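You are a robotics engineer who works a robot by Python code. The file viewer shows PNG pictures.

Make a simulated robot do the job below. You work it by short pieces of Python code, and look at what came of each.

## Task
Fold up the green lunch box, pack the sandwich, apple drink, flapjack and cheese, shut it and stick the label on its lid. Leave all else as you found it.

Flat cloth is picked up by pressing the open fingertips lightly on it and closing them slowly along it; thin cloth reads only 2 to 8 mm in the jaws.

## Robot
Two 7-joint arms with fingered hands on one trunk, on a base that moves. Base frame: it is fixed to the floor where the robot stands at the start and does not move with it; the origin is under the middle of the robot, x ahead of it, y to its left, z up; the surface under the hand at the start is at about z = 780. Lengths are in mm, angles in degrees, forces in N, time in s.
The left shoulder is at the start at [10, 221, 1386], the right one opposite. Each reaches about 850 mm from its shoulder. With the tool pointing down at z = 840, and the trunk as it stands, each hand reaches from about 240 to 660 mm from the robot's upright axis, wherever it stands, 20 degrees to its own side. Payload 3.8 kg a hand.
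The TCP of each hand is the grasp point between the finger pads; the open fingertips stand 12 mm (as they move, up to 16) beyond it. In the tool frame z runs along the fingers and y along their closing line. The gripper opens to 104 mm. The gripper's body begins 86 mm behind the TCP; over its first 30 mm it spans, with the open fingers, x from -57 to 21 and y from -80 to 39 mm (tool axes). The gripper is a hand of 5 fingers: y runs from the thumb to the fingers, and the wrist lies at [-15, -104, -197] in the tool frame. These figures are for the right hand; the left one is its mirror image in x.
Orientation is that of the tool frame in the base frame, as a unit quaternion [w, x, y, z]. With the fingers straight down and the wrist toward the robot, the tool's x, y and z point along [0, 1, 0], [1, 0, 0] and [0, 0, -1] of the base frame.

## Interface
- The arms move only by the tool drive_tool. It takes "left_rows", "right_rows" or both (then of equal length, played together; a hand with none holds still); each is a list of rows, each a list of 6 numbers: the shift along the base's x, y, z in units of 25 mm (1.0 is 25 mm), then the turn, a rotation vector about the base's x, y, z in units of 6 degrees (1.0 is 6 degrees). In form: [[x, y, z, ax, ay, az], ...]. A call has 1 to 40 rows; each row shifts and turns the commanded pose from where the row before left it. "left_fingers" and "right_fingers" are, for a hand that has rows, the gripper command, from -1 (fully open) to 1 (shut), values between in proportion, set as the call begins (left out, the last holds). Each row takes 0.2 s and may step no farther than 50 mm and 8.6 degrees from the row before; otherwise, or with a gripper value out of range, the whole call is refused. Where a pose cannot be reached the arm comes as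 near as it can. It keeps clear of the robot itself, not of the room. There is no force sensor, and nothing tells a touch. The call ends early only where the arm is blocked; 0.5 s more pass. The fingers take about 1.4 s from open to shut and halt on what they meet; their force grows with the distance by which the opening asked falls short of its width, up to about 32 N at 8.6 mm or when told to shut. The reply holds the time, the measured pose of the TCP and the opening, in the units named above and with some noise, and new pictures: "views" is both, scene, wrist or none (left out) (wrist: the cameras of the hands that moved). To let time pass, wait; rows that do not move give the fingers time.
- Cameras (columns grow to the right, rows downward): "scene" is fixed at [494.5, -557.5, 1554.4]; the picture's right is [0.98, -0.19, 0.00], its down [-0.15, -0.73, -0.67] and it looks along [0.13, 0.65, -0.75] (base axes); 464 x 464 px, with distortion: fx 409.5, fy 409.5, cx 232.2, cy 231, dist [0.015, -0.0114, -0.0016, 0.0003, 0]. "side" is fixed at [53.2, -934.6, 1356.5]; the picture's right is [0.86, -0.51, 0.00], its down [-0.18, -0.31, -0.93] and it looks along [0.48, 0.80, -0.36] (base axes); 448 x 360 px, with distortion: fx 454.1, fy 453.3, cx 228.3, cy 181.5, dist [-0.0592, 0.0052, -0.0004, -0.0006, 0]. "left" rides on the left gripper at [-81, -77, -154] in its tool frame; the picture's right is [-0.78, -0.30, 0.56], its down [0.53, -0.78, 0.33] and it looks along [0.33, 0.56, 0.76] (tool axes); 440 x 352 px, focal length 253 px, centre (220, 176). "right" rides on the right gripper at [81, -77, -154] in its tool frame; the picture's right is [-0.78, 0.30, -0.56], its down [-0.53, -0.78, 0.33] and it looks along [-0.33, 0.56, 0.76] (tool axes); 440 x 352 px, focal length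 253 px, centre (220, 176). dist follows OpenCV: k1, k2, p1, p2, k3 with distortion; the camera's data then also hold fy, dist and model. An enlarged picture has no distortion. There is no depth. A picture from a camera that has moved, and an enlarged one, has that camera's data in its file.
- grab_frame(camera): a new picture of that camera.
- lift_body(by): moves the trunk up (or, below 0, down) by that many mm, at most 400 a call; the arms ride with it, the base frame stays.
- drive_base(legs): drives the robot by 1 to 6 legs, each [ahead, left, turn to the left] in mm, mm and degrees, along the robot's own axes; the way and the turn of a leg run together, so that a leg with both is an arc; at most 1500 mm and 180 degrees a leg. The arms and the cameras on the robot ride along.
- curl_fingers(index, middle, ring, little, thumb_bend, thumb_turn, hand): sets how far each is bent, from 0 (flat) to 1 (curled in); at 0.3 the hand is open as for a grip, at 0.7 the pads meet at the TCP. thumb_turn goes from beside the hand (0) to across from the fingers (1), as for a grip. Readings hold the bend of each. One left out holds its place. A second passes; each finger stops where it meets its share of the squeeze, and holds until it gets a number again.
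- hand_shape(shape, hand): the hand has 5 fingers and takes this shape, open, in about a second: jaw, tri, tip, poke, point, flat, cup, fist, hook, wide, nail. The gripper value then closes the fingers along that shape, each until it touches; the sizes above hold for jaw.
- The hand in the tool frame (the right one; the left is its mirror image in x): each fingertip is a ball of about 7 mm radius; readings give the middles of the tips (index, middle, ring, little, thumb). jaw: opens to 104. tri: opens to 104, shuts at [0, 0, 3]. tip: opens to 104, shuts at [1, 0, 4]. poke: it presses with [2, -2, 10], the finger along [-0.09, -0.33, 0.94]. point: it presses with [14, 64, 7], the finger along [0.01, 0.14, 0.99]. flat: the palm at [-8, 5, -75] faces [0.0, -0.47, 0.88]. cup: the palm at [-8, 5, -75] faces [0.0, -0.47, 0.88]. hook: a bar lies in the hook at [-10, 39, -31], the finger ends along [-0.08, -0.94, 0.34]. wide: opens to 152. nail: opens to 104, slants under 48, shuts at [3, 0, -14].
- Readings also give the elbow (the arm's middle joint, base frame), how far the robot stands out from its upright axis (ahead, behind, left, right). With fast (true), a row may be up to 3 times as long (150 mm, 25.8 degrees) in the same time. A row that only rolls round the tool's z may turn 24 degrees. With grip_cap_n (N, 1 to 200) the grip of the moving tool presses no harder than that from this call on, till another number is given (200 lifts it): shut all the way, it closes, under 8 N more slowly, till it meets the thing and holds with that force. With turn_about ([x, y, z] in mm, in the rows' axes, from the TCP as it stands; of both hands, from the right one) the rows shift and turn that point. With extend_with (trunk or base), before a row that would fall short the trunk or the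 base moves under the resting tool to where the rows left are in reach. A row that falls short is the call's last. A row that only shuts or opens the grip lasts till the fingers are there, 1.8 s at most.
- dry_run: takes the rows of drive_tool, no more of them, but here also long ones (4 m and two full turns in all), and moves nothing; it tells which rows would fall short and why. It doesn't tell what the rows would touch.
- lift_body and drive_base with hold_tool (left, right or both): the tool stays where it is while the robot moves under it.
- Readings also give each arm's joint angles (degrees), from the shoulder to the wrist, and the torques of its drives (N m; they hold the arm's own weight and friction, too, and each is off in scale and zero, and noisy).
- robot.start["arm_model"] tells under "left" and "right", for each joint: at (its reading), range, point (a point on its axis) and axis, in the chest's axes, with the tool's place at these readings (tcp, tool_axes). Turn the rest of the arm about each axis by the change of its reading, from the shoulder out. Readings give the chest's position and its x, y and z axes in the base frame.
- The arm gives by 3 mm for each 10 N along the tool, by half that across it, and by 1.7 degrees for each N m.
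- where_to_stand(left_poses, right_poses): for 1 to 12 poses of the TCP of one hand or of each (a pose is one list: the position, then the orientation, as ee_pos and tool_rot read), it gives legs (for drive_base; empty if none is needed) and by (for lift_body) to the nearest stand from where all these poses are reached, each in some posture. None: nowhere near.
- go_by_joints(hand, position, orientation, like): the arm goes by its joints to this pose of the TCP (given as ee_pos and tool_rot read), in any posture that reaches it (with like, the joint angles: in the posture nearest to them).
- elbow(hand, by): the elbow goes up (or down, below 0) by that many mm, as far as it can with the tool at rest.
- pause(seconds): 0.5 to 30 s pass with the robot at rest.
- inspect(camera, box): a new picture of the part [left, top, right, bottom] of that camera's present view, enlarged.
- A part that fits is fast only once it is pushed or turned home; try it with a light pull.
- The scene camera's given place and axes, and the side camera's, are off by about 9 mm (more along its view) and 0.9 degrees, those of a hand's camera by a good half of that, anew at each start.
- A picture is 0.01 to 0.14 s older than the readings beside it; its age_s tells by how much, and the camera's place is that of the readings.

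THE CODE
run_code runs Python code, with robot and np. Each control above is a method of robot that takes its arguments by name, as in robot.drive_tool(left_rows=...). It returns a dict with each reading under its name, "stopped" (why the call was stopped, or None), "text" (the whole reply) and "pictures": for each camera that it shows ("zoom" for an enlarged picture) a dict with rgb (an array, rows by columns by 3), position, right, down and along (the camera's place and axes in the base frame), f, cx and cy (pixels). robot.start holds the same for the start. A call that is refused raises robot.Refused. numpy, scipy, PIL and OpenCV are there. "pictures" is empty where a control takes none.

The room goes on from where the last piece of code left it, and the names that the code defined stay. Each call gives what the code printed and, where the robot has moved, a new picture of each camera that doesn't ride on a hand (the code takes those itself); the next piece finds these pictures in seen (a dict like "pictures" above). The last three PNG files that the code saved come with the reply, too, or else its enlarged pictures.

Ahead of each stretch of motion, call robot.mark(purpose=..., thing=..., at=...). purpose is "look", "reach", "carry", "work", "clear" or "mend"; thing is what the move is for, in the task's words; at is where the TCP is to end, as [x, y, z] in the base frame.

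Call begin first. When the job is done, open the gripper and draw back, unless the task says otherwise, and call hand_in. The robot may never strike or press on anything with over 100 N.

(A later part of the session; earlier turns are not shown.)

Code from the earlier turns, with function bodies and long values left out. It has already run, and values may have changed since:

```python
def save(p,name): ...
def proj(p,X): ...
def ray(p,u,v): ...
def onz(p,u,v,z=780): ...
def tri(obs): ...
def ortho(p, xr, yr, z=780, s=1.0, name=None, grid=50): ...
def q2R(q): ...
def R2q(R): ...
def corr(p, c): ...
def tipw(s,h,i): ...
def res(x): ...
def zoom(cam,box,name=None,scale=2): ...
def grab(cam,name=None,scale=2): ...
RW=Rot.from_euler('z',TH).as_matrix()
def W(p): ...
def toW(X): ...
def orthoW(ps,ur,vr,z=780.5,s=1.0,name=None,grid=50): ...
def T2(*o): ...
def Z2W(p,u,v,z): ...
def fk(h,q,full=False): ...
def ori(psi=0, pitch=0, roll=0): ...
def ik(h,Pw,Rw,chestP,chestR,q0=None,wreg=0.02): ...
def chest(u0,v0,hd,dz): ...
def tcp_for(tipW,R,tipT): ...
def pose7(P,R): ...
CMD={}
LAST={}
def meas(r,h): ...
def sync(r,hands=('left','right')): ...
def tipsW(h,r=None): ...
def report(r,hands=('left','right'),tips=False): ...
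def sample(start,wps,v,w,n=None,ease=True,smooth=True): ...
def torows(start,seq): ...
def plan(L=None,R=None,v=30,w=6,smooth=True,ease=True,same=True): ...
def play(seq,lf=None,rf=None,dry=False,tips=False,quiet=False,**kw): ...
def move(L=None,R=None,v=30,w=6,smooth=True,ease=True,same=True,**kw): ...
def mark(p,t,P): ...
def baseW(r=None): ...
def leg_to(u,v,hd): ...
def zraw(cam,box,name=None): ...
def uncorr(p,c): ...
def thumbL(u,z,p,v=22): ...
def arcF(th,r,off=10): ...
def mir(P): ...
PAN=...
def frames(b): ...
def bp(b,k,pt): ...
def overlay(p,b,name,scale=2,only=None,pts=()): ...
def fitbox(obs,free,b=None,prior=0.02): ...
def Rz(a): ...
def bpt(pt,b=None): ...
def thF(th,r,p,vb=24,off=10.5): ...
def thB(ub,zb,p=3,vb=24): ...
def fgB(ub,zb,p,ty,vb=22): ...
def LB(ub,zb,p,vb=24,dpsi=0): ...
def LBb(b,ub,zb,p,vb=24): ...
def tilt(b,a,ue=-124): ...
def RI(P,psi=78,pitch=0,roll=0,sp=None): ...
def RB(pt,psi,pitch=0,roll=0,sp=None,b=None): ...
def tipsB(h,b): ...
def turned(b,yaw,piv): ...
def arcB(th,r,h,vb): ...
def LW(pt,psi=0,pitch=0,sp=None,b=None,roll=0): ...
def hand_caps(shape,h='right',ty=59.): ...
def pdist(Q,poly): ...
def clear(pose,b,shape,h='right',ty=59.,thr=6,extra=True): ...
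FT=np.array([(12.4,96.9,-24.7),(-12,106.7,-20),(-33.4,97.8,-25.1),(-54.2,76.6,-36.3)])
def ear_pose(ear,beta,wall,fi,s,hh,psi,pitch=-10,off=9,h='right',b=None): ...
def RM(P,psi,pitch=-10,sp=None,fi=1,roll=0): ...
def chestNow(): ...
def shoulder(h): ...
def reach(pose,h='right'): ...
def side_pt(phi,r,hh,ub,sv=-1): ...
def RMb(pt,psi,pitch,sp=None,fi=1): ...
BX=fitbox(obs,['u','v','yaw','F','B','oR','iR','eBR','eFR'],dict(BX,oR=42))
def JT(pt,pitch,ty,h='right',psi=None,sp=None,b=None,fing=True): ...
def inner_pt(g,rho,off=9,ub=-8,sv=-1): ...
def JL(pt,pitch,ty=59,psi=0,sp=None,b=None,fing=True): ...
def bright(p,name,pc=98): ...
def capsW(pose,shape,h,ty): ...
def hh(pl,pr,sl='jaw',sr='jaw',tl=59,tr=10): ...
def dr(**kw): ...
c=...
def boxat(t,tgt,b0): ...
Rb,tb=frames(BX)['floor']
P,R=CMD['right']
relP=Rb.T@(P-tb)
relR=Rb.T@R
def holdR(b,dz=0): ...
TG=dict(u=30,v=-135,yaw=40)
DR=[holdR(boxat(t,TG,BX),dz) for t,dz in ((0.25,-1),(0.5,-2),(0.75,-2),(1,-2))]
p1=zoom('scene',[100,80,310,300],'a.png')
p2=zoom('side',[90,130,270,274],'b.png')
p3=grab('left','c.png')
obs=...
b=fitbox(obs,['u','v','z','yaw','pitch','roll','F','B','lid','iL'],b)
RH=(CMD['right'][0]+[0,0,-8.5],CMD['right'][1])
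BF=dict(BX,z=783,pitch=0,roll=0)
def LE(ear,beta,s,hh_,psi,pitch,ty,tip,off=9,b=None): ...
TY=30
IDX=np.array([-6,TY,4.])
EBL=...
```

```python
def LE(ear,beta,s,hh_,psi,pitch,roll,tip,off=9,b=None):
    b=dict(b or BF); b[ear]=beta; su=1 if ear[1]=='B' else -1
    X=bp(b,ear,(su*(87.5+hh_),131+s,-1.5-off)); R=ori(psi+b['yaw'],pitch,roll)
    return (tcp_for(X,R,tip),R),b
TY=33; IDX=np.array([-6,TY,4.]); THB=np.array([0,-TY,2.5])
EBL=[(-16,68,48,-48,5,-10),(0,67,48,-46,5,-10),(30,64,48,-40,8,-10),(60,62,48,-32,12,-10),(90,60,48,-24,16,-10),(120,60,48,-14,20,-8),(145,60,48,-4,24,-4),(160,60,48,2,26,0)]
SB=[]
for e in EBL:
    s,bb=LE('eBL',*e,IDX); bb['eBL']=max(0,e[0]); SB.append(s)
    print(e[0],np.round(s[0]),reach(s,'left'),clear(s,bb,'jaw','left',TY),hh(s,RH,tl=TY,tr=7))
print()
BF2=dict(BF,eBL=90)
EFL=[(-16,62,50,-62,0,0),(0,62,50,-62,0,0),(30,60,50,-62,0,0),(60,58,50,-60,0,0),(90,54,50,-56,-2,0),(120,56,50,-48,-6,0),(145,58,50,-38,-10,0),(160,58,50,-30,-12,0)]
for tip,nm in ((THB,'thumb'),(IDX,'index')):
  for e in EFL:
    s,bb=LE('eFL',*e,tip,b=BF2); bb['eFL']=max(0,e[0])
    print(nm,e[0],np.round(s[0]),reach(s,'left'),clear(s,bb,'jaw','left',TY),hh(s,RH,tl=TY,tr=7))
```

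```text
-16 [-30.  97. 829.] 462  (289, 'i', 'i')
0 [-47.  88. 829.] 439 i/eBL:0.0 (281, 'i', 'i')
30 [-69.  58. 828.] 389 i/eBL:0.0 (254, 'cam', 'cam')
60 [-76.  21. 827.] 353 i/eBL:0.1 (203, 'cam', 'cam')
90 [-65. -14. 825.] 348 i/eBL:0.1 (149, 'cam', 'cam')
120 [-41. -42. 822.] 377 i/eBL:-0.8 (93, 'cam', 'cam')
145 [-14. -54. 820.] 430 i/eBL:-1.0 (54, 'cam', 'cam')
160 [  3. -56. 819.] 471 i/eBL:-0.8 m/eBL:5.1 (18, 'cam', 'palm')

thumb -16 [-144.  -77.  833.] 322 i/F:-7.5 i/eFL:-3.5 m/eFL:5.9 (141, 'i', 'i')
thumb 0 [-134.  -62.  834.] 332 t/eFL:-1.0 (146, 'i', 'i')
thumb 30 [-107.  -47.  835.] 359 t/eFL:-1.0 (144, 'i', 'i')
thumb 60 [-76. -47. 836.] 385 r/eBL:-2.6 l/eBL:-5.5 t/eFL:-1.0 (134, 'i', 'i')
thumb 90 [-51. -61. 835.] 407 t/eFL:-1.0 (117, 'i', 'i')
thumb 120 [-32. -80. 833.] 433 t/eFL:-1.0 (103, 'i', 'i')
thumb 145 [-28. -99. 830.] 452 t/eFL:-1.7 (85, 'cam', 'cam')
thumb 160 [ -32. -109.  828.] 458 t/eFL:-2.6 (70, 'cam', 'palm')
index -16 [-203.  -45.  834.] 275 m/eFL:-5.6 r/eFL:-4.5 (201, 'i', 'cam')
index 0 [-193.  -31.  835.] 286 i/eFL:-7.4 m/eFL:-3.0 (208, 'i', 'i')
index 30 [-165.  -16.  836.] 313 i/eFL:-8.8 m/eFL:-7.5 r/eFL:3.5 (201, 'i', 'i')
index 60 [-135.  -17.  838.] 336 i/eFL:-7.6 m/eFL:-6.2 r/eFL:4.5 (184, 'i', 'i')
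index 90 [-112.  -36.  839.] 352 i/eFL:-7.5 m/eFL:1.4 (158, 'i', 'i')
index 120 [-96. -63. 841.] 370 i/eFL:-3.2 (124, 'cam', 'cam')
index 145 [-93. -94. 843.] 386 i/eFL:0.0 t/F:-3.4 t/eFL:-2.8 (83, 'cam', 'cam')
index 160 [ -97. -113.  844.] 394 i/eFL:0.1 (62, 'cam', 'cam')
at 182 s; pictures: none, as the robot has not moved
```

```python
def dpanel(pose,b,k,shape,h,ty):
    Rk,tk=frames(b)[k]; best=(999,)
    for n,X,r in capsW(pose,shape,h,ty):
        d=pdist((X-tk)@Rk,PAN[k][3]); i=d.argmin()
        if d[i]-r<best[0]: best=(d[i]-r,n,((X-tk)@Rk)[i])
    return best
def LEs(ear,beta,s,hh_,psi,pitch,roll,tip,ty,b=None):
    for off in np.arange(45,5,-0.5):
        p,bb=LE(ear,beta,s,hh_,psi,pitch,roll,tip,off,b); d=dpanel(p,bb,ear,'jaw','left',ty)
        if d[0]<=0.2: break
    return p,bb,off,d
EBL=[(-16,68,48,-48,5,-10),(0,67,48,-46,5,-10),(30,64,48,-40,8,-10),(60,62,48,-34,12,-10),(90,60,48,-28,16,-10),(120,62,48,-22,20,-10),(145,64,48,-16,23,-10),(160,64,48,-12,25,-10)]
SB=[]
for e in EBL:
    s,bb,off,d=LEs('eBL',*e,IDX,TY); bb['eBL']=max(0,e[0]); SB.append(s)
    print(e[0],off,d[1],np.round(d[2][:2]),np.round(s[0]),reach(s,'left'),clear(s,bb,'jaw','left',TY),hh(s,RH,tl=TY,tr=7))
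print()
CT=np.array([-3,0,3.])
EFL=[(-14,62,50,-50,22,0),(0,62,50,-50,22,0),(30,60,50,-54,22,0),(60,56,50,-58,20,0),(90,50,50,-62,16,-4),(120,56,50,-64,12,-6),(145,60,50,-64,8,-6),(160,60,50,-64,5,-6)]
SF=[]
for e in EFL:
    s,bb,off,d=LEs('eFL',*e,CT,7,b=BF2); bb['eFL']=max(0,e[0]); SF.append(s)
    print(e[0],off,d[1],np.round(d[2][:2]),np.round(s[0]),reach(s,'left'),clear(s,bb,'jaw','left',7),hh(s,RH,tl=7,tr=7))
```

```text
-16 9.0 i [136. 199.] [-30.  97. 829.] 462  (289, 'i', 'i')
0 9.0 i [136. 198.] [-47.  88. 829.] 439 i/eBL:0.0 (281, 'i', 'i')
30 9.0 i [136. 195.] [-69.  58. 828.] 389 i/eBL:0.0 (254, 'cam', 'cam')
60 9.0 i [136. 193.] [-76.  22. 827.] 356 i/eBL:0.1 (208, 'cam', 'cam')
90 9.0 i [158. 186.] [-65. -12. 825.] 349 i/eBL:0.0 (159, 'cam', 'cam')
120 10.0 i [159. 189.] [-44. -39. 822.] 366 i/eBL:0.2 (114, 'cam', 'cam')
145 10.0 i [159. 191.] [-17. -53. 820.] 396 i/eBL:0.1 m/eBL:5.2 (87, 'cam', 'cam')
160 10.0 i [159. 191.] [  1. -55. 819.] 419 i/eBL:0.2 m/eBL:2.2 r/eBL:5.9 (76, 'cam', 'cam')

-14 43.5 r [-161.  194.] [-195.  -86.  832.] 256  (178, 'i', 'cam')
0 39.0 r [-152.  206.] [-189.  -65.  832.] 261 r/eFL:-0.2 (195, 'i', 'cam')
30 29.0 m [-159.  198.] [-157.  -34.  834.] 290 i/eFL:5.4 m/eFL:0.1 r/eFL:0.8 (208, 'i', 'i')
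60 26.5 i [-159.  185.] [-123.  -27.  836.] 321 i/eFL:-0.1 m/eFL:2.4 (192, 'i', 'i')
90 26.0 i [-158.  189.] [-96. -37. 836.] 356 i/eFL:-0.2 (169, 'i', 'i')
120 19.5 i [-157.  202.] [-66. -61. 837.] 388 i/eFL:-0.1 r/eBL:0.2 l/eBL:-0.0 (133, 'i', 'i')
145 13.0 i [-138.  197.] [-57. -93. 836.] 397 i/eFL:0.0 (98, 'i', 'i')
160 11.0 i [-138.  198.] [ -61. -111.  836.] 398 i/eFL:-0.2 t/eFL:2.8 (82, 'i', 'i')
at 182 s; pictures: none, as the robot has not moved
```

```python
cp,cr=chestNow()
print(baseW(),shoulder('left'))
print(np.round(ik('left',*CMD['left'],cp,cr)[0]),LAST['left_joint angles'],np.round(ik('left',*CMD['left'],cp,cr)[2][3]))
FL=FT*np.array([-1,1,1])
def LM(pt,psi,pitch,fi=1,roll=0,b=None,sp=None):
    b=b or BF; R=ori(psi+b['yaw'],pitch,roll); t=(tcp_for(bpt(pt,b),R,FL[fi]),R); return t+(sp,) if sp else t
def caps_flat_open(h='left'):
    C=hand_caps('flat',h); C=[c for c in C if c[0]!='t']+[c for c in hand_caps('jaw',h,59) if c[0]=='t']; return C
_hc=hand_caps
def hand_caps(shape,h='right',ty=59.):
    if shape=='flatj': return [c for c in _hc('flat',h) if c[0]!='t']+[c for c in _hc('jaw',h,59) if c[0]=='t']
    return _hc(shape,h,ty)
BF3=dict(BF,eBL=90,eFL=90)
FLP=[(-8,135,9,-100,-55,8),(-5,135,9,-62,-55,10),(10,130,9,-60,-58,12),(30,122,9,-50,-66,16),(55,116,9,-35,-78,20),(75,114,9,-22,-86,22),(90,114,9,-15,-90,22)]
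SL=[]
for phi,r_,h_,ub,psi,pit in FLP:
    s=LM(side_pt(phi,r_,h_,ub,1),psi,pit); SL.append(s)
    print(phi,np.round(s[0]),reach(s,'left'),clear(s,dict(BF3,oL=max(phi,0)),'flatj','left'),hh(s,RH,sl='flatj',tr=7))
ROLL=[JT((-8,116,112),22,26.5,'left',b=BF),JT((-8,94,80),19,26.5,'left',b=BF),JT((-8,92.5,46),8,26.5,'left',b=BF),LW((-5,124,18),-90,4,b=BF),JT((-12,128,86),-4,15,'left',b=BF)]
for du,dv in ((0,0),(-90,-50)):
    c2=cp+RW@np.array([du,dv,0.]); print('shift',du,dv)
    for nm,s in [('sb',SB[0]),('sb',SB[4]),('sf',SF[0]),('sf',SF[4])]+[('sl',s) for s in SL]+[('roll',s) for s in ROLL]:
        q,e,pts=ik('left',s[0],s[1],c2,cr); print('  ',nm,np.round(q),round(e,1),'elbow',np.round(pts[3]),'wrist',np.round(pts[5]))
```

```text
[-537.3 -258.3   11.9] [-554.5  -35.1 1212.1]
[  38.   23.    7.  116.   33. -113.   -2.] [37.4, 46.0, -4.9, 116.4, 52.9, -98.6, 14.0] [-408.  113. 1005.]
-8 [-314.   24.  719.] 311  (308, 'i', 'i')
-5 [-284.   49.  722.] 331 m/iL:-7.9 r/iL:0.8 (306, 'i', 'i')
10 [-277.   52.  753.] 318 i/iL:-0.9 m/iL:-8.5 r/iL:-4.6 (296, 'i', 'i')
30 [-251.   55.  786.] 331 i/iL:-1.5 m/iL:0.2 (274, 'i', 'i')
55 [-204.   52.  816.] 373 i/iL:3.9 m/iL:0.1 (239, 'm', 'i')
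75 [-163.   42.  830.] 412 m/iL:-0.1 (208, 'm', 'i')
90 [-135.   28.  836.] 433 m/iL:-0.2 (182, 'm', 'i')
shift 0 0
   sb [ 24.  21.  -3.  84.  44. -66. -19.] 0.0 elbow [-459.   90.  964.] wrist [-142.  163. 1011.]
   sb [  4.  20. -18. 110.   3. -51.  32.] 0.0 elbow [-546.   60.  935.] wrist [-225.    1.  980.]
   sf [-24.  22. -17. 132.   5. -39.   6.] 0.0 elbow [-679.   41.  957.] wrist [-360.  -38.  975.]
   sf [  3.  21. -10. 111.  41. -56. -20.] 0.0 elbow [-551.   67.  937.] wrist [-228.   48.  996.]
   sl [-41.  22.   6. 122.  45. -36. -36.] 0.0 elbow [-746.   39. 1002.] wrist [-435.   75.  899.]
   sl [-35.  22.   8. 118.  51. -39. -41.] 0.0 elbow [-724.   45.  986.] wrist [-411.  101.  898.]
   sl [-35.  22.  12. 122.  56. -43. -45.] 0.0 elbow [-724.   46.  986.] wrist [-408.  113.  924.]
   sl [-29.  22.  15. 120.  66. -53. -54.] 0.0 elbow [-698.   52.  971.] wrist [-381.  139.  946.]
   sl [-14.  22.  14. 113.  74. -66. -63.] 0.0 elbow [-636.   65.  948.] wrist [-323.  168.  965.]
   sl [ -2.  22.  10. 104.  76. -73. -66.] 0.0 elbow [-579.   75.  941.] wrist [-268.  177.  974.]
   sl [  5.  22.   6.  99.  75. -76. -67.] 0.0 elbow [-544.   80.  942.] wrist [-230.  170.  980.]
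   roll [ 20.  20.  -7.  96.  70. -72. -54.] 0.0 elbow [-476.   81.  954.] wrist [-157.  110. 1032.]
   roll [ 22.  19. -12.  91.  66. -69. -54.] 0.0 elbow [-464.   76.  956.] wrist [-139.   87. 1010.]
   roll [ 26.  18. -17.  87.  57. -72. -49.] 0.0 elbow [-444.   73.  963.] wrist [-118.   62. 1010.]
   roll [ 27.  18. -19.  83.  54. -71. -50.] 0.0 elbow [-439.   70.  964.] wrist [-111.   57.  990.]
   roll [ 32.  18. -19.  93.  48. -87. -39.] 0.0 elbow [-422.   78.  976.] wrist [-110.   46. 1078.]
shift -90 -50
   sb [ 50.  18.  -6.  45.  48. -59. -34.] 0.0 elbow [-448.   44. 1037.] wrist [-142.  163. 1011.]
   sb [ 22.  19. -19.  88.  13. -46.  25.] 0.0 elbow [-553.   21.  954.] wrist [-225.    1.  980.]
   sf [ -5.  21. -13. 118.  20. -43.  -2.] 0.0 elbow [-683.    8.  936.] wrist [-360.  -38.  975.]
   sf [ 22.  20. -11.  88.  49. -55. -29.] 0.0 elbow [-554.   28.  957.] wrist [-228.   48.  996.]
   sl [-20.  22.   6. 109.  48. -46. -38.] 0.0 elbow [-753.    7.  955.] wrist [-435.   75.  899.]
   sl [-14.  22.   7. 103.  53. -47. -43.] 0.0 elbow [-725.   13.  947.] wrist [-411.  101.  898.]
   sl [-13.  22.  10. 106.  57. -52. -46.] 0.0 elbow [-721.   16.  947.] wrist [-408.  113.  924.]
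   sl [ -6.  22.  12. 102.  65. -60. -55.] 0.0 elbow [-690.   23.  943.] wrist [-381.  139.  946.]
   sl [  8.  22.  11.  91.  72. -71. -66.] 0.0 elbow [-624.   36.  946.] wrist [-323.  168.  965.]
   sl [ 20.  22.   7.  79.  74. -77. -73.] 0.0 elbow [-568.   44.  959.] wrist [-268.  177.  974.]
   sl [ 28.  21.   3.  71.  74. -78. -75.] 0.0 elbow [-534.   45.  973.] wrist [-230.  170.  980.]
   roll [ 41.  18.  -9.  65.  73. -72. -67.] 0.0 elbow [-477.   36. 1004.] wrist [-157.  110. 1032.]
   roll [ 44.  16. -14.  58.  71. -68. -68.] 0.0 elbow [-463.   27. 1011.] wrist [-139.   87. 1010.]
   roll [ 48.  14. -19.  52.  62. -69. -64.] 0.0 elbow [-444.   18. 1024.] wrist [-118.   62. 1010.]
   roll [ 50.  12. -20.  45.  59. -67. -66.] 0.0 elbow [-434.   10. 1031.] wrist [-111.   57.  990.]
   roll [ 51.  15. -21.  60.  51. -81. -52.] 0.0 elbow [-436.   24. 1036.] wrist [-110.   46. 1078.]
at 182 s; pictures: none, as the robot has not moved
```

```python
AP=[(np.array([-75,140,940.]),ori(-5,3,-6)),(SB[0][0]+[0,22,22],SB[0][1]),SB[0]+(14,)]
sq=plan(L=AP,v=35); rs=plan(R=[RH],v=3)['right']; sq['right']=rs+[rs[-1]]*(len(sq['left'])-len(rs))
print([(i,c) for i,s in enumerate(sq['left']) if (c:=clear(s,BF,'jaw','left',TY,thr=10))])
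r=play(sq,dry=True)
if 'short' not in r['text']:
    mark('reach','back left ear of the lunch box',SB[0][0])
    play(sq,lf=0.0,tips=True)
    p1=zoom('scene',[70,80,280,290],'a.png'); overlay(p1,BF,'a.png')
    p3=grab('left','c.png'); overlay(p3,BF,'c.png'); print(tipsB('left',BF))
```

```text
[]
11 rows; every row is in reach
left: P [-30.3  98.3 829.8] dev [-0.5  1.1  0.8] rot [-0.1  0.   0.2] w 51.1 elbow [-464.  125.  982.] q [ 26.  30. -13.  84.  51. -60. -13.]
   tips [[2.3, 87.2, 831.6], [4.1, 103.9, 826.5], [7.1, 119.3, 827.8], [10.5, 137.4, 837.5], [-63.6, 102.8, 824.1]] bend [0.5, 0.5, 0.5, 0.5, 0.5, 1.0]
right: P [   0.5 -240.7  832.3] dev [-0.2  0.9  7.3] rot [ 0.1 -0.  -0.2] w 0.0 elbow [-208. -606. 1189.] q [  92.   44. -124.   96.   14.   -9.   77.]
   tips [[0.4, -229.8, 830.5], [13.5, -244.6, 830.0], [22.2, -256.6, 831.3], [33.9, -266.7, 845.9], [-1.8, -244.6, 828.7]] bend [0.7, 0.71, 0.72, 0.72, 0.7, 1.0]
[[116.9 194.8  48.6]
 [128.8 206.6  43.5]
 [140.8 216.8  44.8]
 [154.8 228.7  54.5]
 [ 75.3 248.2  41.1]]
at 185 s; pictures: scene, side, a.png, c.png
```

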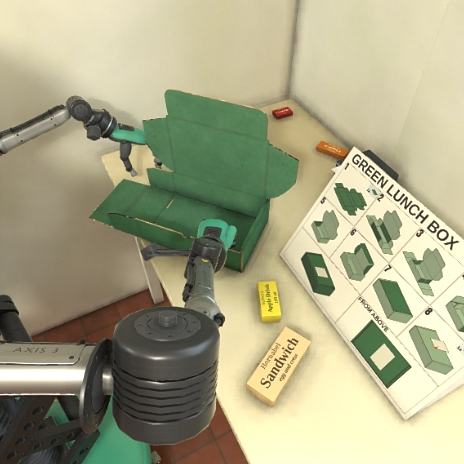

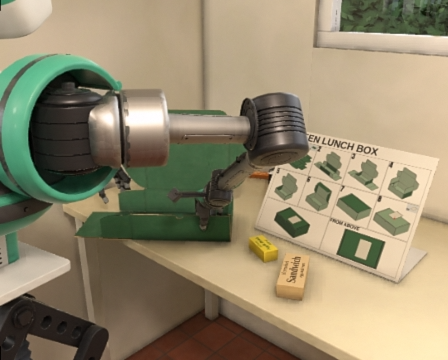

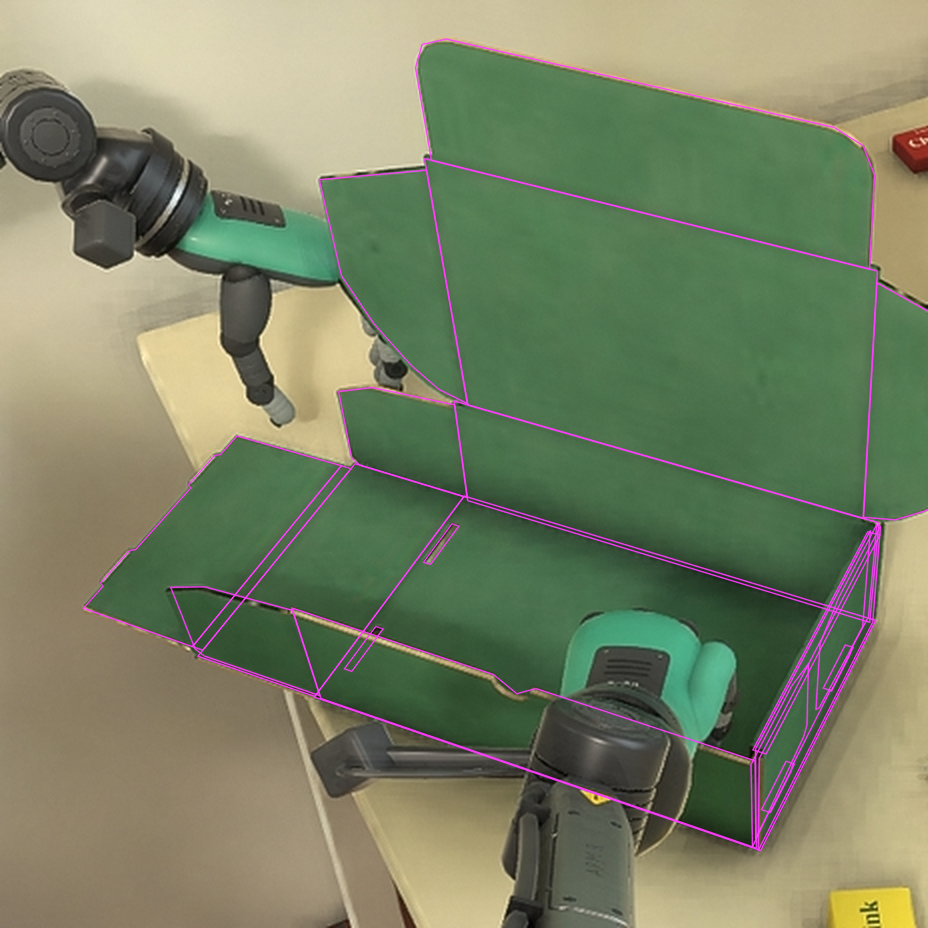

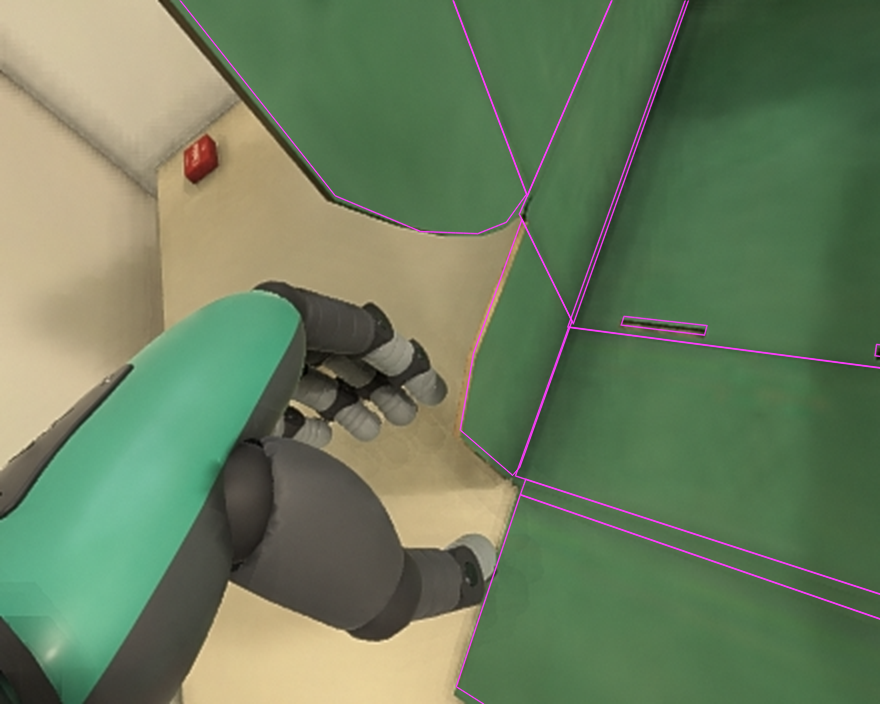

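```python
r=play(plan(L=SB[1:],v=22,w=5),dry=True)
if 'short' not in r['text']:
    mark('work','back left ear of the lunch box',SB[-1][0])
    move(L=SB[1:],v=22,w=5,tips=True)
    p1=zoom('scene',[70,80,280,290],'a.png'); overlay(p1,dict(BF,eBL=160),'a.png')
    p3=grab('left','c.png'); overlay(p3,dict(BF,eBL=160),'c.png'); print(tipsB('left',BF))
```

```text
12 rows; every row is in reach
left: P [ -0.6 -55.  819. ] dev [-1.8 -0.4  0.1] rot [ 0.   0.2 -0. ] w 51.6 elbow [-493.  -17.  925.] q [ 12.   4. -26.  94. -36. -51.  60.]
   tips [[29.4, -44.2, 832.0], [20.3, -30.2, 827.0], [13.9, -15.7, 828.2], [2.3, -1.1, 837.4], [-25.9, -70.8, 802.4]] bend [0.5, 0.51, 0.5, 0.5, 0.5, 1.0]
[[ 55.7  75.3  49. ]
 [ 57.4  91.9  44. ]
 [ 61.5 107.2  45.2]
 [ 61.6 125.9  54.4]
 [ -4.   89.2  19.4]]
at 188 s; pictures: scene, side, a.png, c.png
```

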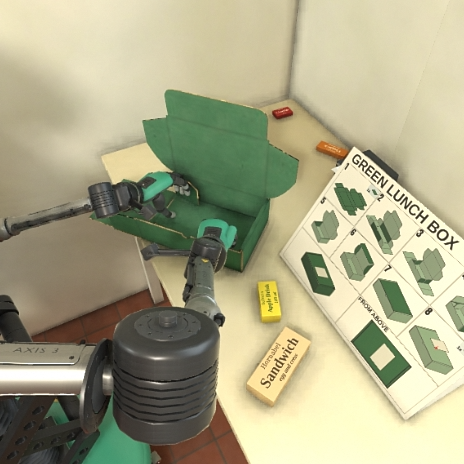

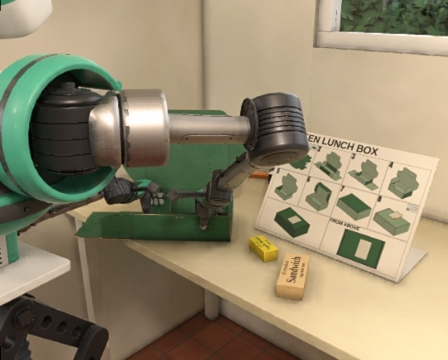

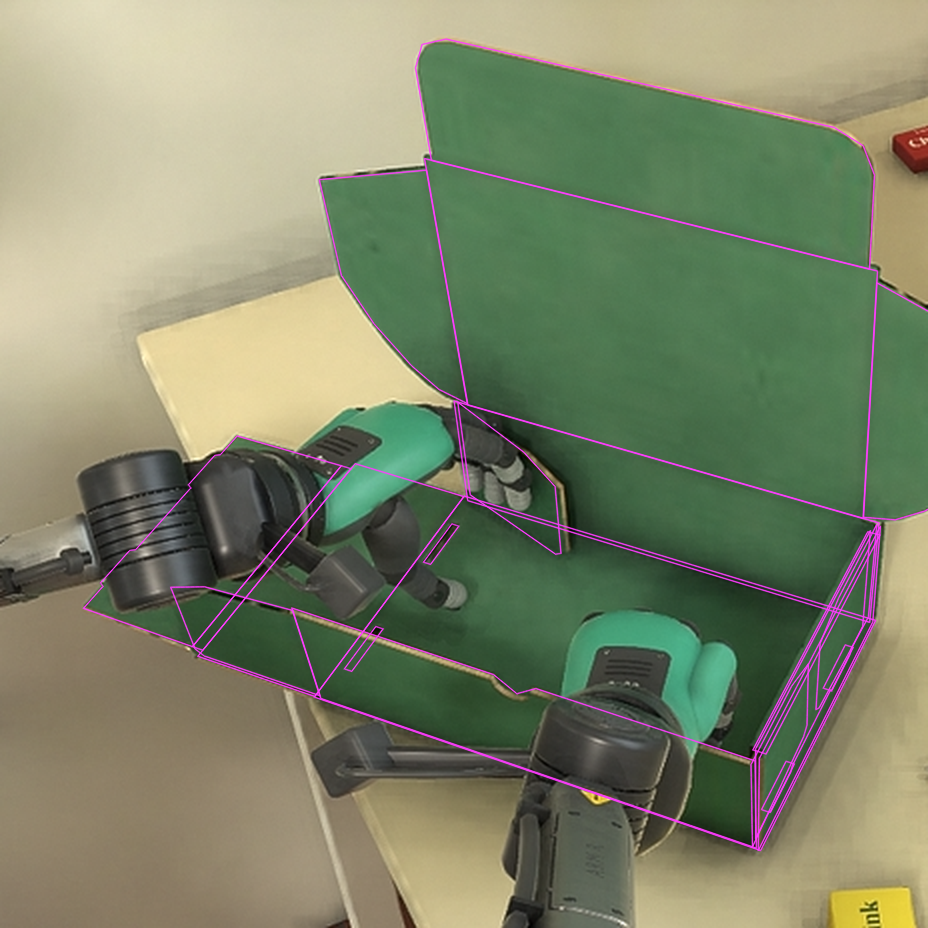

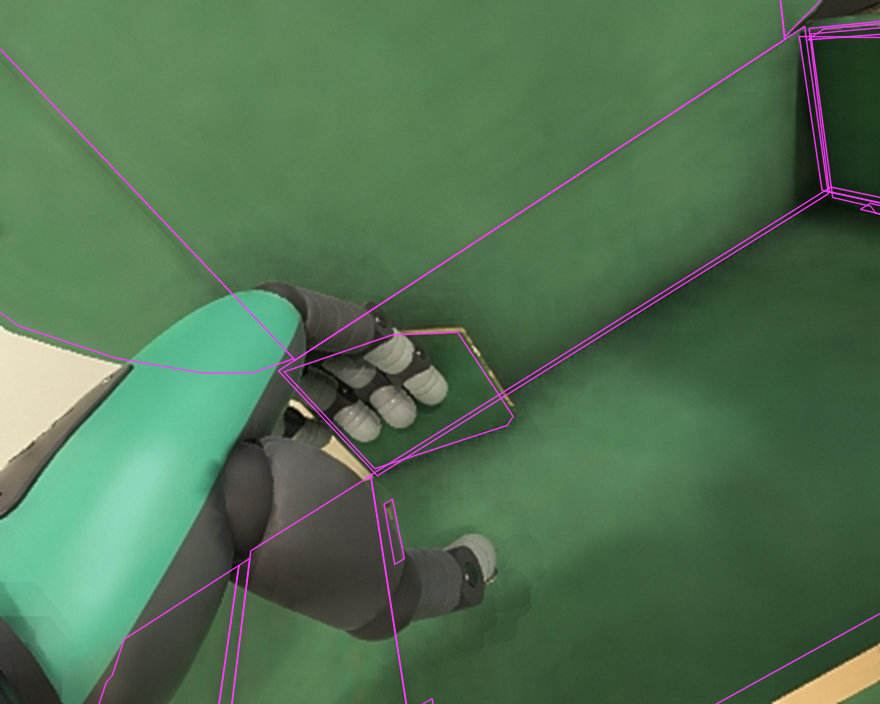

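```python
TR=[LW((18,86,80),-16,23,b=BF,roll=-8),LW((-10,110,112),-26,22,b=BF,roll=-5),LW((-105,185,112),-44,22,b=BF),LW((-146,190,85),-50,22,b=BF),SF[0]+(20,)]
sq=plan(L=TR,v=30,w=6)
for i,s in enumerate(sq['left']): print(i,np.round(s[0]),reach(s,'left'),clear(s,BF2,'jaw','left',max(7,30-6*i),thr=8),hh(s,RH,tl=10,tr=7))
r=play(sq,dry=True)
if 'short' not in r['text']:
    mark('reach','front left ear of the lunch box',SF[0][0])
    play(sq,lf=0.9,tips=True)
    p1=zoom('scene',[70,80,280,290],'a.png'); overlay(p1,BF2,'a.png')
    p3=grab('left','c.png'); overlay(p3,BF2,'c.png'); print(tipsB('left',BF))
```

```text
0 [  0. -57. 833.] 411 l/eBL:-3.0 (76, 'cam', 'cam')
1 [ -4. -59. 856.] 393  (81, 'cam', 'cam')
2 [-16. -59. 878.] 367  (89, 'cam', 'cam')
3 [-39. -58. 894.] 336  (102, 'cam', 'cam')
4 [-63. -58. 894.] 312  (114, 'cam', 'cam')
5 [-92. -58. 894.] 286  (133, 'cam', 'cam')
6 [-123.  -59.  894.] 261  (157, 'cam', 'cam')
7 [-151.  -59.  894.] 239  (183, 'cam', 'cam')
8 [-176.  -63.  892.] 224  (187, 'i', 'cam')
9 [-198.  -78.  874.] 223  (177, 'i', 'cam')
10 [-199.  -84.  856.] 236  (176, 'i', 'cam')
11 [-198.  -86.  840.] 249  (177, 'i', 'cam')
12 [-195.  -86.  832.] 258  (178, 'i', 'cam')
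13 rows; every row is in reach
left: P [-196.9  -85.5  830.4] dev [-1.9  0.4 -1.2] rot [ 0.2 -0.   0.2] w 4.8 elbow [-639.  135.  988.] q [-14.  42. -29. 132.  -8. -40.  38.]
   tips [[-187.9, -92.4, 829.9], [-185.3, -76.4, 829.6], [-181.2, -61.0, 833.2], [-182.3, -44.6, 845.4], [-205.8, -83.9, 823.6]] bend [0.68, 0.68, 0.67, 0.68, 0.68, 1.0]
[[-143.9  173.9   46.9]
 [-131.8  184.8   46.6]
 [-119.   194.2   50.2]
 [-109.5  207.6   62.4]
 [-152.5  191.7   40.6]]
at 191 s; pictures: scene, side, a.png, c.png
```

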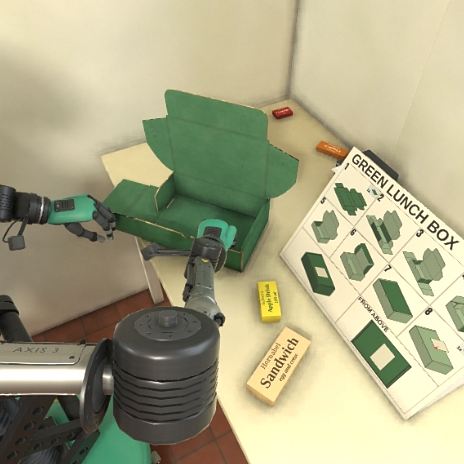

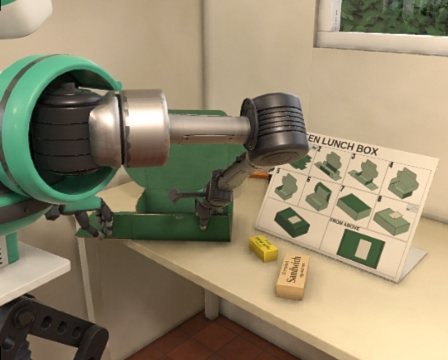

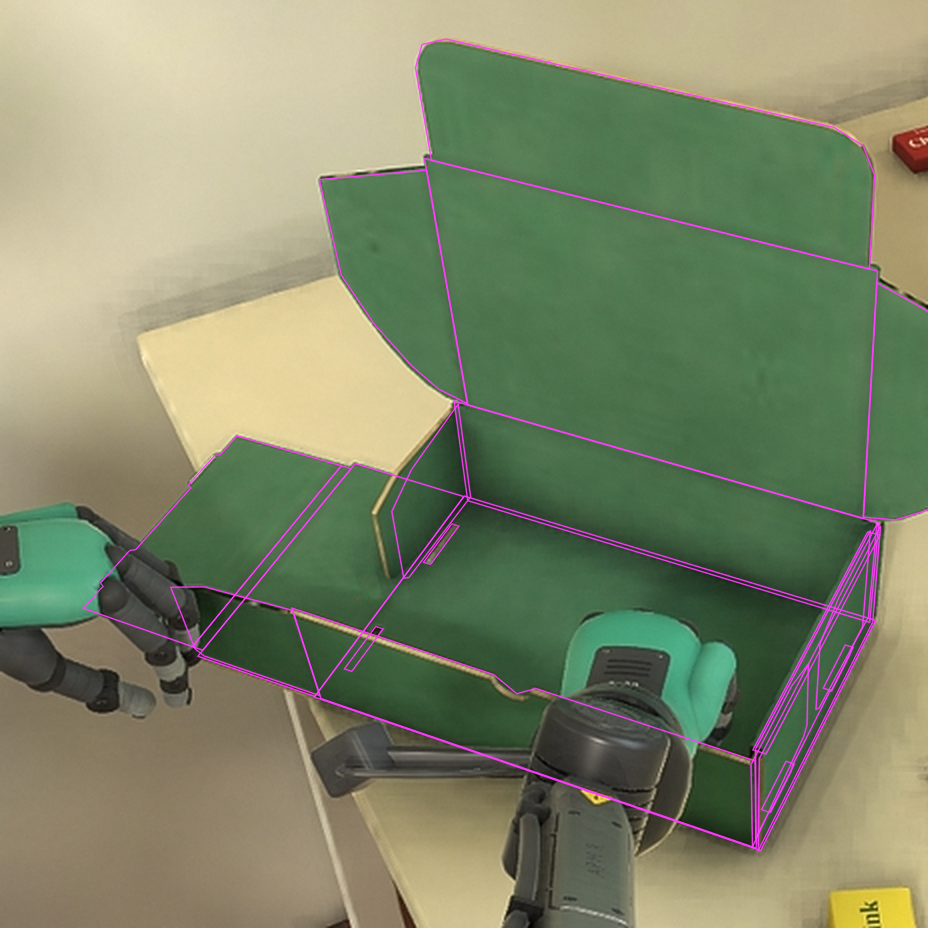

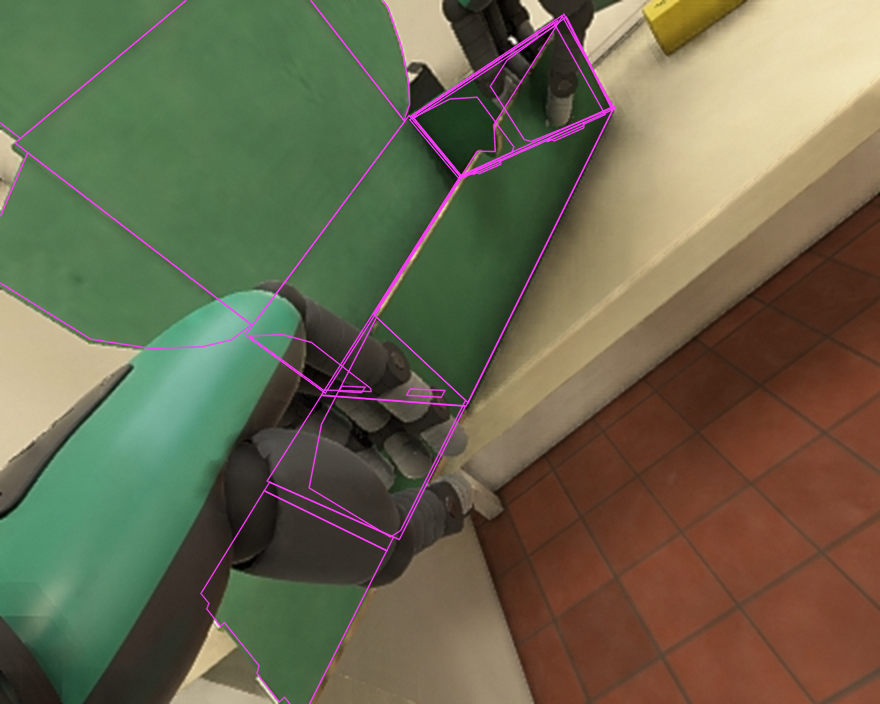

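```python
EFL=[(0,62,50,-50,22,0),(30,60,50,-54,22,0),(60,56,50,-58,20,0),(90,50,50,-62,16,-4),(120,56,50,-64,12,-6),(145,60,50,-62,6,-8),(160,60,50,-60,0,-10),(171,60,50,-58,-4,-12)]
SF=[]; BF2=dict(BF,eBL=82)
for e in EFL:
    s,bb,off,d=LEs('eFL',*e,CT,9,b=BF2); bb['eFL']=max(0,e[0]); SF.append(s)
    print(e[0],off,d[1],np.round(d[2][:2]),np.round(s[0]),reach(s,'left'),clear(s,bb,'jaw','left',9),hh(s,RH,tl=9,tr=7))
r=play(plan(L=SF,v=22,w=5),dry=True)
if 'short' not in r['text']:
    mark('work','front left ear of the lunch box',SF[-1][0])
    move(L=SF,v=22,w=5,tips=True)
    p1=zoom('scene',[70,80,280,290],'a.png'); overlay(p1,dict(BF2,eFL=171),'a.png')
    p3=grab('left','c.png'); overlay(p3,dict(BF2,eFL=171),'c.png'); print(tipsB('left',BF))
```

```text
0 40.0 r [-152.  204.] [-189.  -66.  832.] 262 r/eFL:-0.3 (195, 'i', 'cam')
30 29.5 m [-160.  198.] [-157.  -34.  834.] 291 i/eFL:4.7 m/eFL:-0.2 r/eFL:-0.1 (208, 'i', 'i')
60 28.0 i [-160.  185.] [-125.  -26.  836.] 322 i/eFL:0.1 m/eFL:3.0 (193, 'i', 'i')
90 27.5 i [-159.  189.] [-97. -36. 836.] 357 i/eFL:0.1 (170, 'i', 'i')
120 19.5 i [-157.  204.] [-66. -61. 837.] 389 i/eFL:-0.0 l/eBL:-1.7 (133, 'i', 'i')
145 13.0 i [-138.  200.] [-57. -93. 836.] 403 i/eFL:0.0 (98, 'i', 'i')
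160 10.5 i [-137.  200.] [ -61. -111.  835.] 414 i/eFL:0.1 t/eFL:1.9 (81, 'i', 'i')
171 12.0 t [-160.  168.] [ -65. -120.  835.] 422 i/eFL:3.6 t/eFL:0.2 t/F:4.6 (74, 'i', 'i')
13 rows; every row is in reach
left: P [ -67.2 -118.9  832.8] dev [-2.2  1.2 -1.9] rot [ 0.1 -0.  -0.1] w 4.9 elbow [-414.  136. 1023.] q [ 43.  33. -54.  96.  50. -60.  20.]
   tips [[-60.6, -128.4, 829.8], [-56.1, -112.2, 825.6], [-49.7, -97.6, 826.4], [-40.9, -81.2, 834.1], [-77.9, -114.7, 829.7]] bend [0.68, 0.68, 0.68, 0.68, 0.68, 1.0]
[[-67.2  66.1  46.8]
 [-53.5  75.9  42.6]
 [-39.4  83.3  43.4]
 [-22.3  90.5  51.1]
 [-72.1  87.6  46.7]]
at 194 s; pictures: scene, side, a.png, c.png
```

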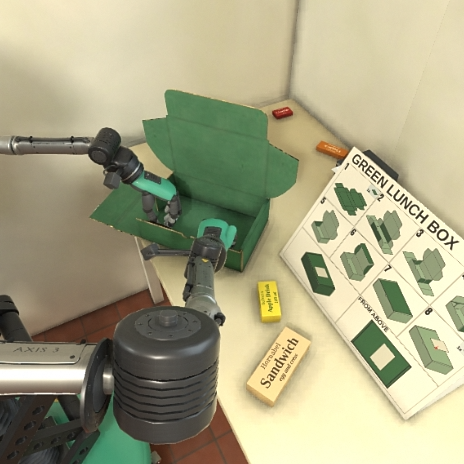

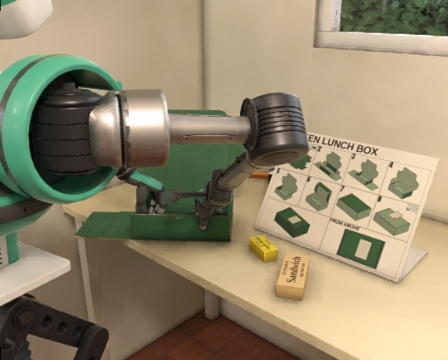

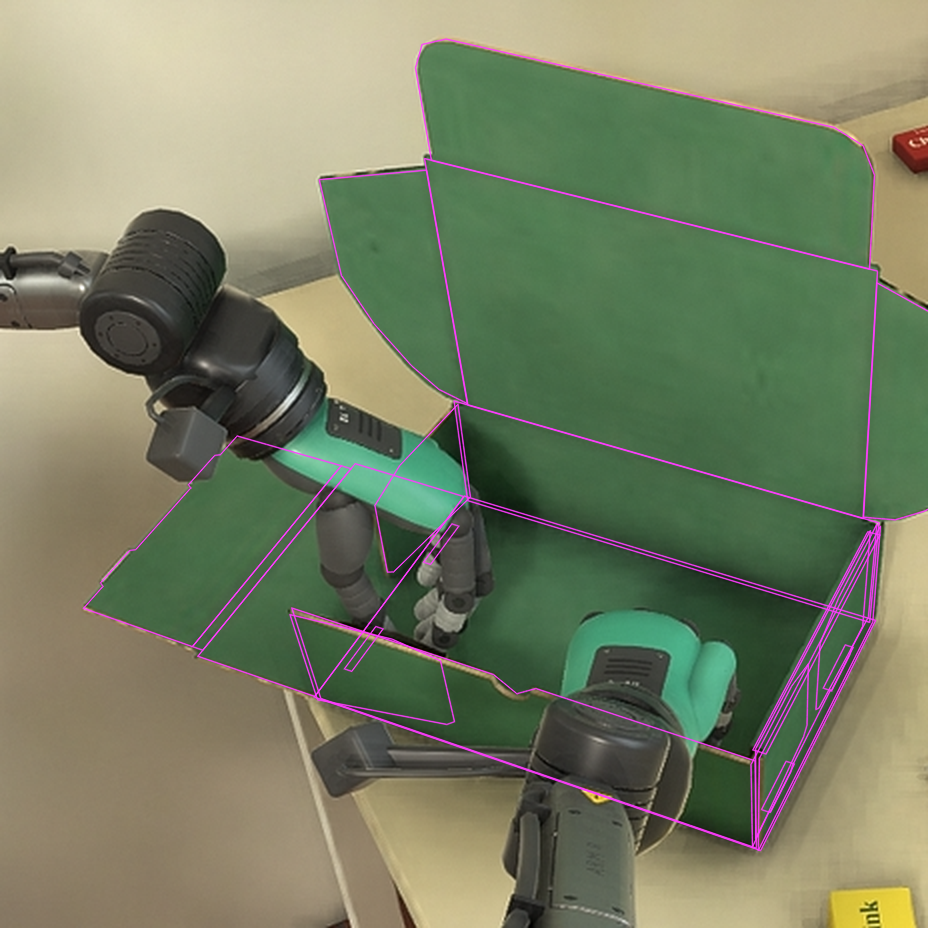

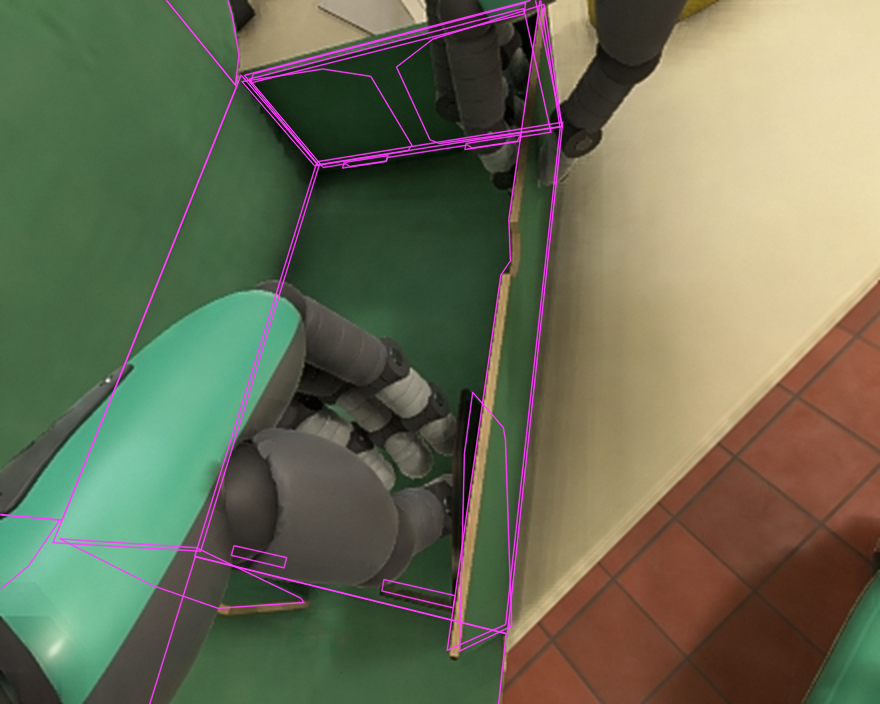

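```python
FLP=[(-11,132,9,-106,-55,10),(-10,132,9,-64,-55,12),(10,130,10,-62,-58,14),(30,122,9,-50,-66,17),(55,116,9,-35,-78,20),(75,114,9,-22,-86,22),(90,114,9,-15,-90,22)]
SL=[LM(side_pt(phi,r_,h_,ub,1),psi,pit) for phi,r_,h_,ub,psi,pit in FLP]
BF3=dict(BF,eBL=82,eFL=86)
TR=[LW((-48,88,88),-58,-2,b=BF,roll=-8),LW((-60,130,118),-57,2,b=BF,roll=-4),LW((-130,260,70),-56,8,b=BF),(SL[0][0]+[0,0,45],SL[0][1]),SL[0]]
sq=plan(L=TR,v=35,w=6)
for i,s in enumerate(sq['left']): print(i,np.round(s[0]),reach(s,'left'),clear(s,BF3,'jaw','left',min(59,9+8*i),thr=8),hh(s,RH,tl=59,tr=7))
for s,f in zip(SL,FLP): print(f[0],np.round(s[0]),clear(s,dict(BF3,oL=max(f[0],0)),'flatj','left',thr=8))
r=play(sq,dry=True); print(dr(L=TR+SL[1:],v=35))
```

```text
0 [ -61. -112.  849.] 417  (63, 'i', 'i')
1 [-59. -98. 872.] 404  (78, 'i', 'i')
2 [-81. -82. 896.] 364  (103, 'i', 'i')
3 [-109.  -67.  900.] 329  (127, 'i', 'i')
4 [-139.  -53.  893.] 298  (152, 'i', 'i')
5 [-171.  -40.  882.] 270  (179, 'i', 'i')
6 [-202.  -28.  868.] 248  (207, 'i', 'i')
7 [-230.  -17.  853.] 234  (226, 'i', 'cam')
8 [-257.   -6.  835.] 231  (247, 'i', 'cam')
9 [-284.    5.  811.] 239  (272, 'i', 'cam')
10 [-306.   13.  783.] 257  (297, 'i', 'cam')
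11 [-314.   17.  753.] 282  (314, 'i', 'cam')
12 [-314.   17.  725.] 306  (327, 'i', 'cam')
13 [-314.   17.  709.] 321  (335, 'i', 'cam')
-11 [-314.   17.  709.] 
-10 [-281.   43.  707.] m/iL:3.1
10 [-278.   50.  749.] i/iL:1.5 m/iL:-8.4 r/iL:-2.8
30 [-250.   54.  784.] i/iL:-1.3 m/iL:0.2 r/iL:7.0
55 [-204.   52.  816.] i/iL:3.9 m/iL:0.1
75 [-163.   42.  830.] m/iL:-0.1
90 [-135.   28.  836.] m/iL:-0.2
14 rows; every row is in reach
(22, 'every row is in reach')
at 194 s; pictures: scene, side
```

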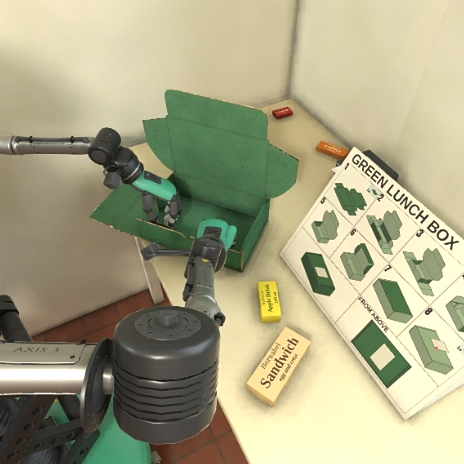

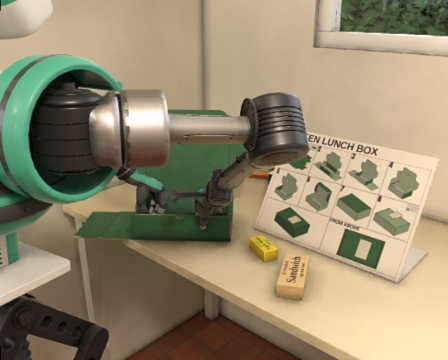

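```python
mark('reach','left side flap of the lunch box',SL[0][0])
play({'left':sq['left'][:6]},tips=False)
if toW(LAST['left_elbow'])[1]<195:
    play({'left':sq['left'][6:9]})
    if toW(LAST['left_elbow'])[1]<222:
        play({'left':sq['left'][9:]})
p1=zoom('scene',[40,80,280,320],'a.png')
```

```text
left: P [-172.1  -36.4  881.6] dev [-1.3  3.5 -0.6] rot [ 0.1  0.1 -0.1] w 4.0 elbow [-539.  228. 1083.] q [ 26.  65. -46. 131.  38. -52.  33.]
at 196 s; pictures: scene, side, a.png
```

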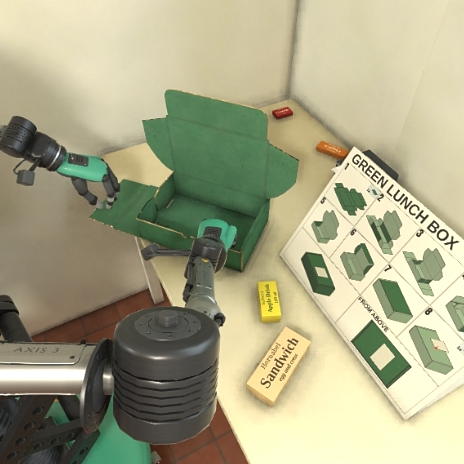

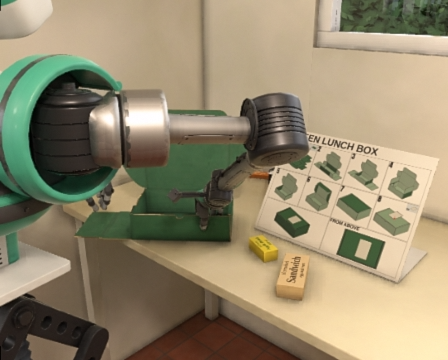

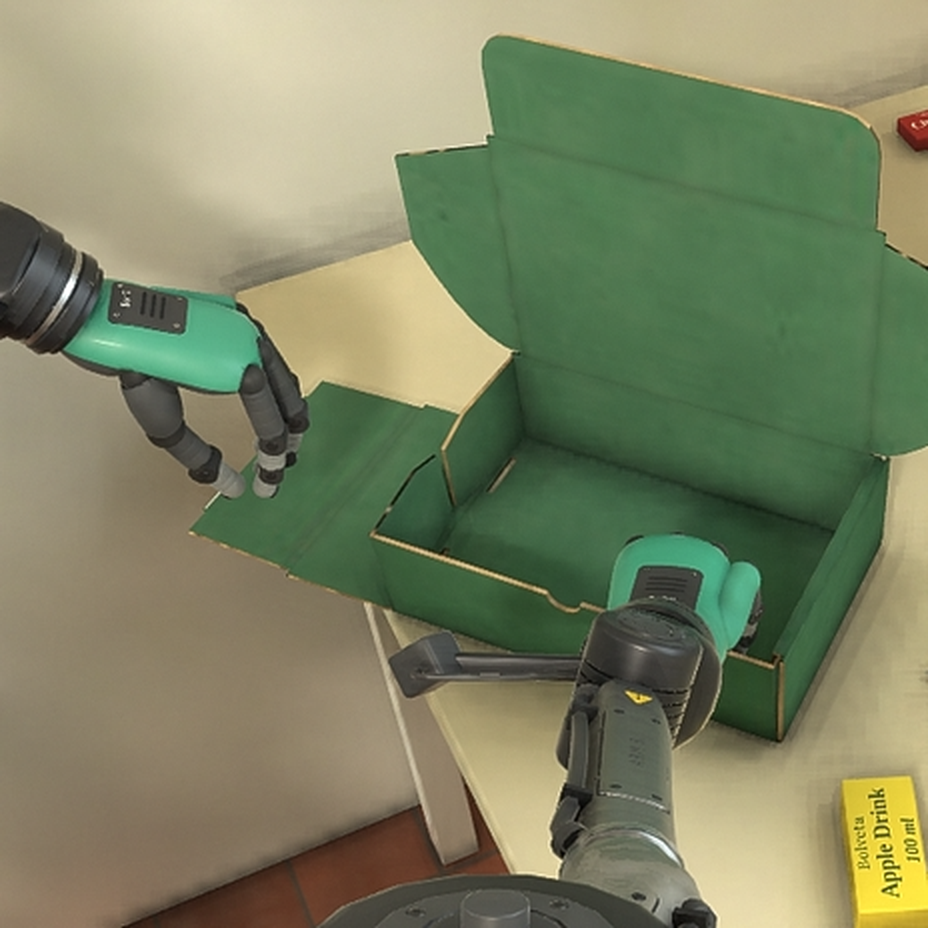

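```python
leg=leg_to(-567,-343,12); print(leg)
mark('reach','left side flap of the lunch box',CMD['left'][0])
r=robot.drive_base(legs=[leg],hold_tool='both'); print(r['text'][:200]); report(r); print(baseW())
p1=zoom('scene',[70,80,280,290],'a.png'); overlay(p1,BF3,'a.png')
```

```text
[-46.60091458933008, -76.748094819153, 0.09999999999999787]
clock: 198.8
left_ee_pos: [329.6, 160.6, 882.3]
left_tool_rot: [0.043, 0.709, 0.704, 0.021]
left_width: 4.0
left_shape: jaw
left_bend: [0.68, 0.68, 0.68, 0.68, 0.68, 1.0]
left_fingertips: [[-5.5, 9.2,
left: P [-171.3  -34.5  882.3] dev [-0.5  5.5  0.1] rot [0.1 0.1 0. ] w 4.0 elbow [-577.  159. 1118.] q [ 29.  71. -44. 119.  56. -42.  17.]
right: P [   1.1 -241.1  832.3] dev [0.3 0.6 7.3] rot [-0.2 -0.1 -0.2] w 0.0 elbow [-207. -607. 1185.] q [  92.   27. -125.   82.   21.   -9.   78.]
[-573.5 -343.4   11.9]
at 199 s; pictures: scene, side, a.png
```

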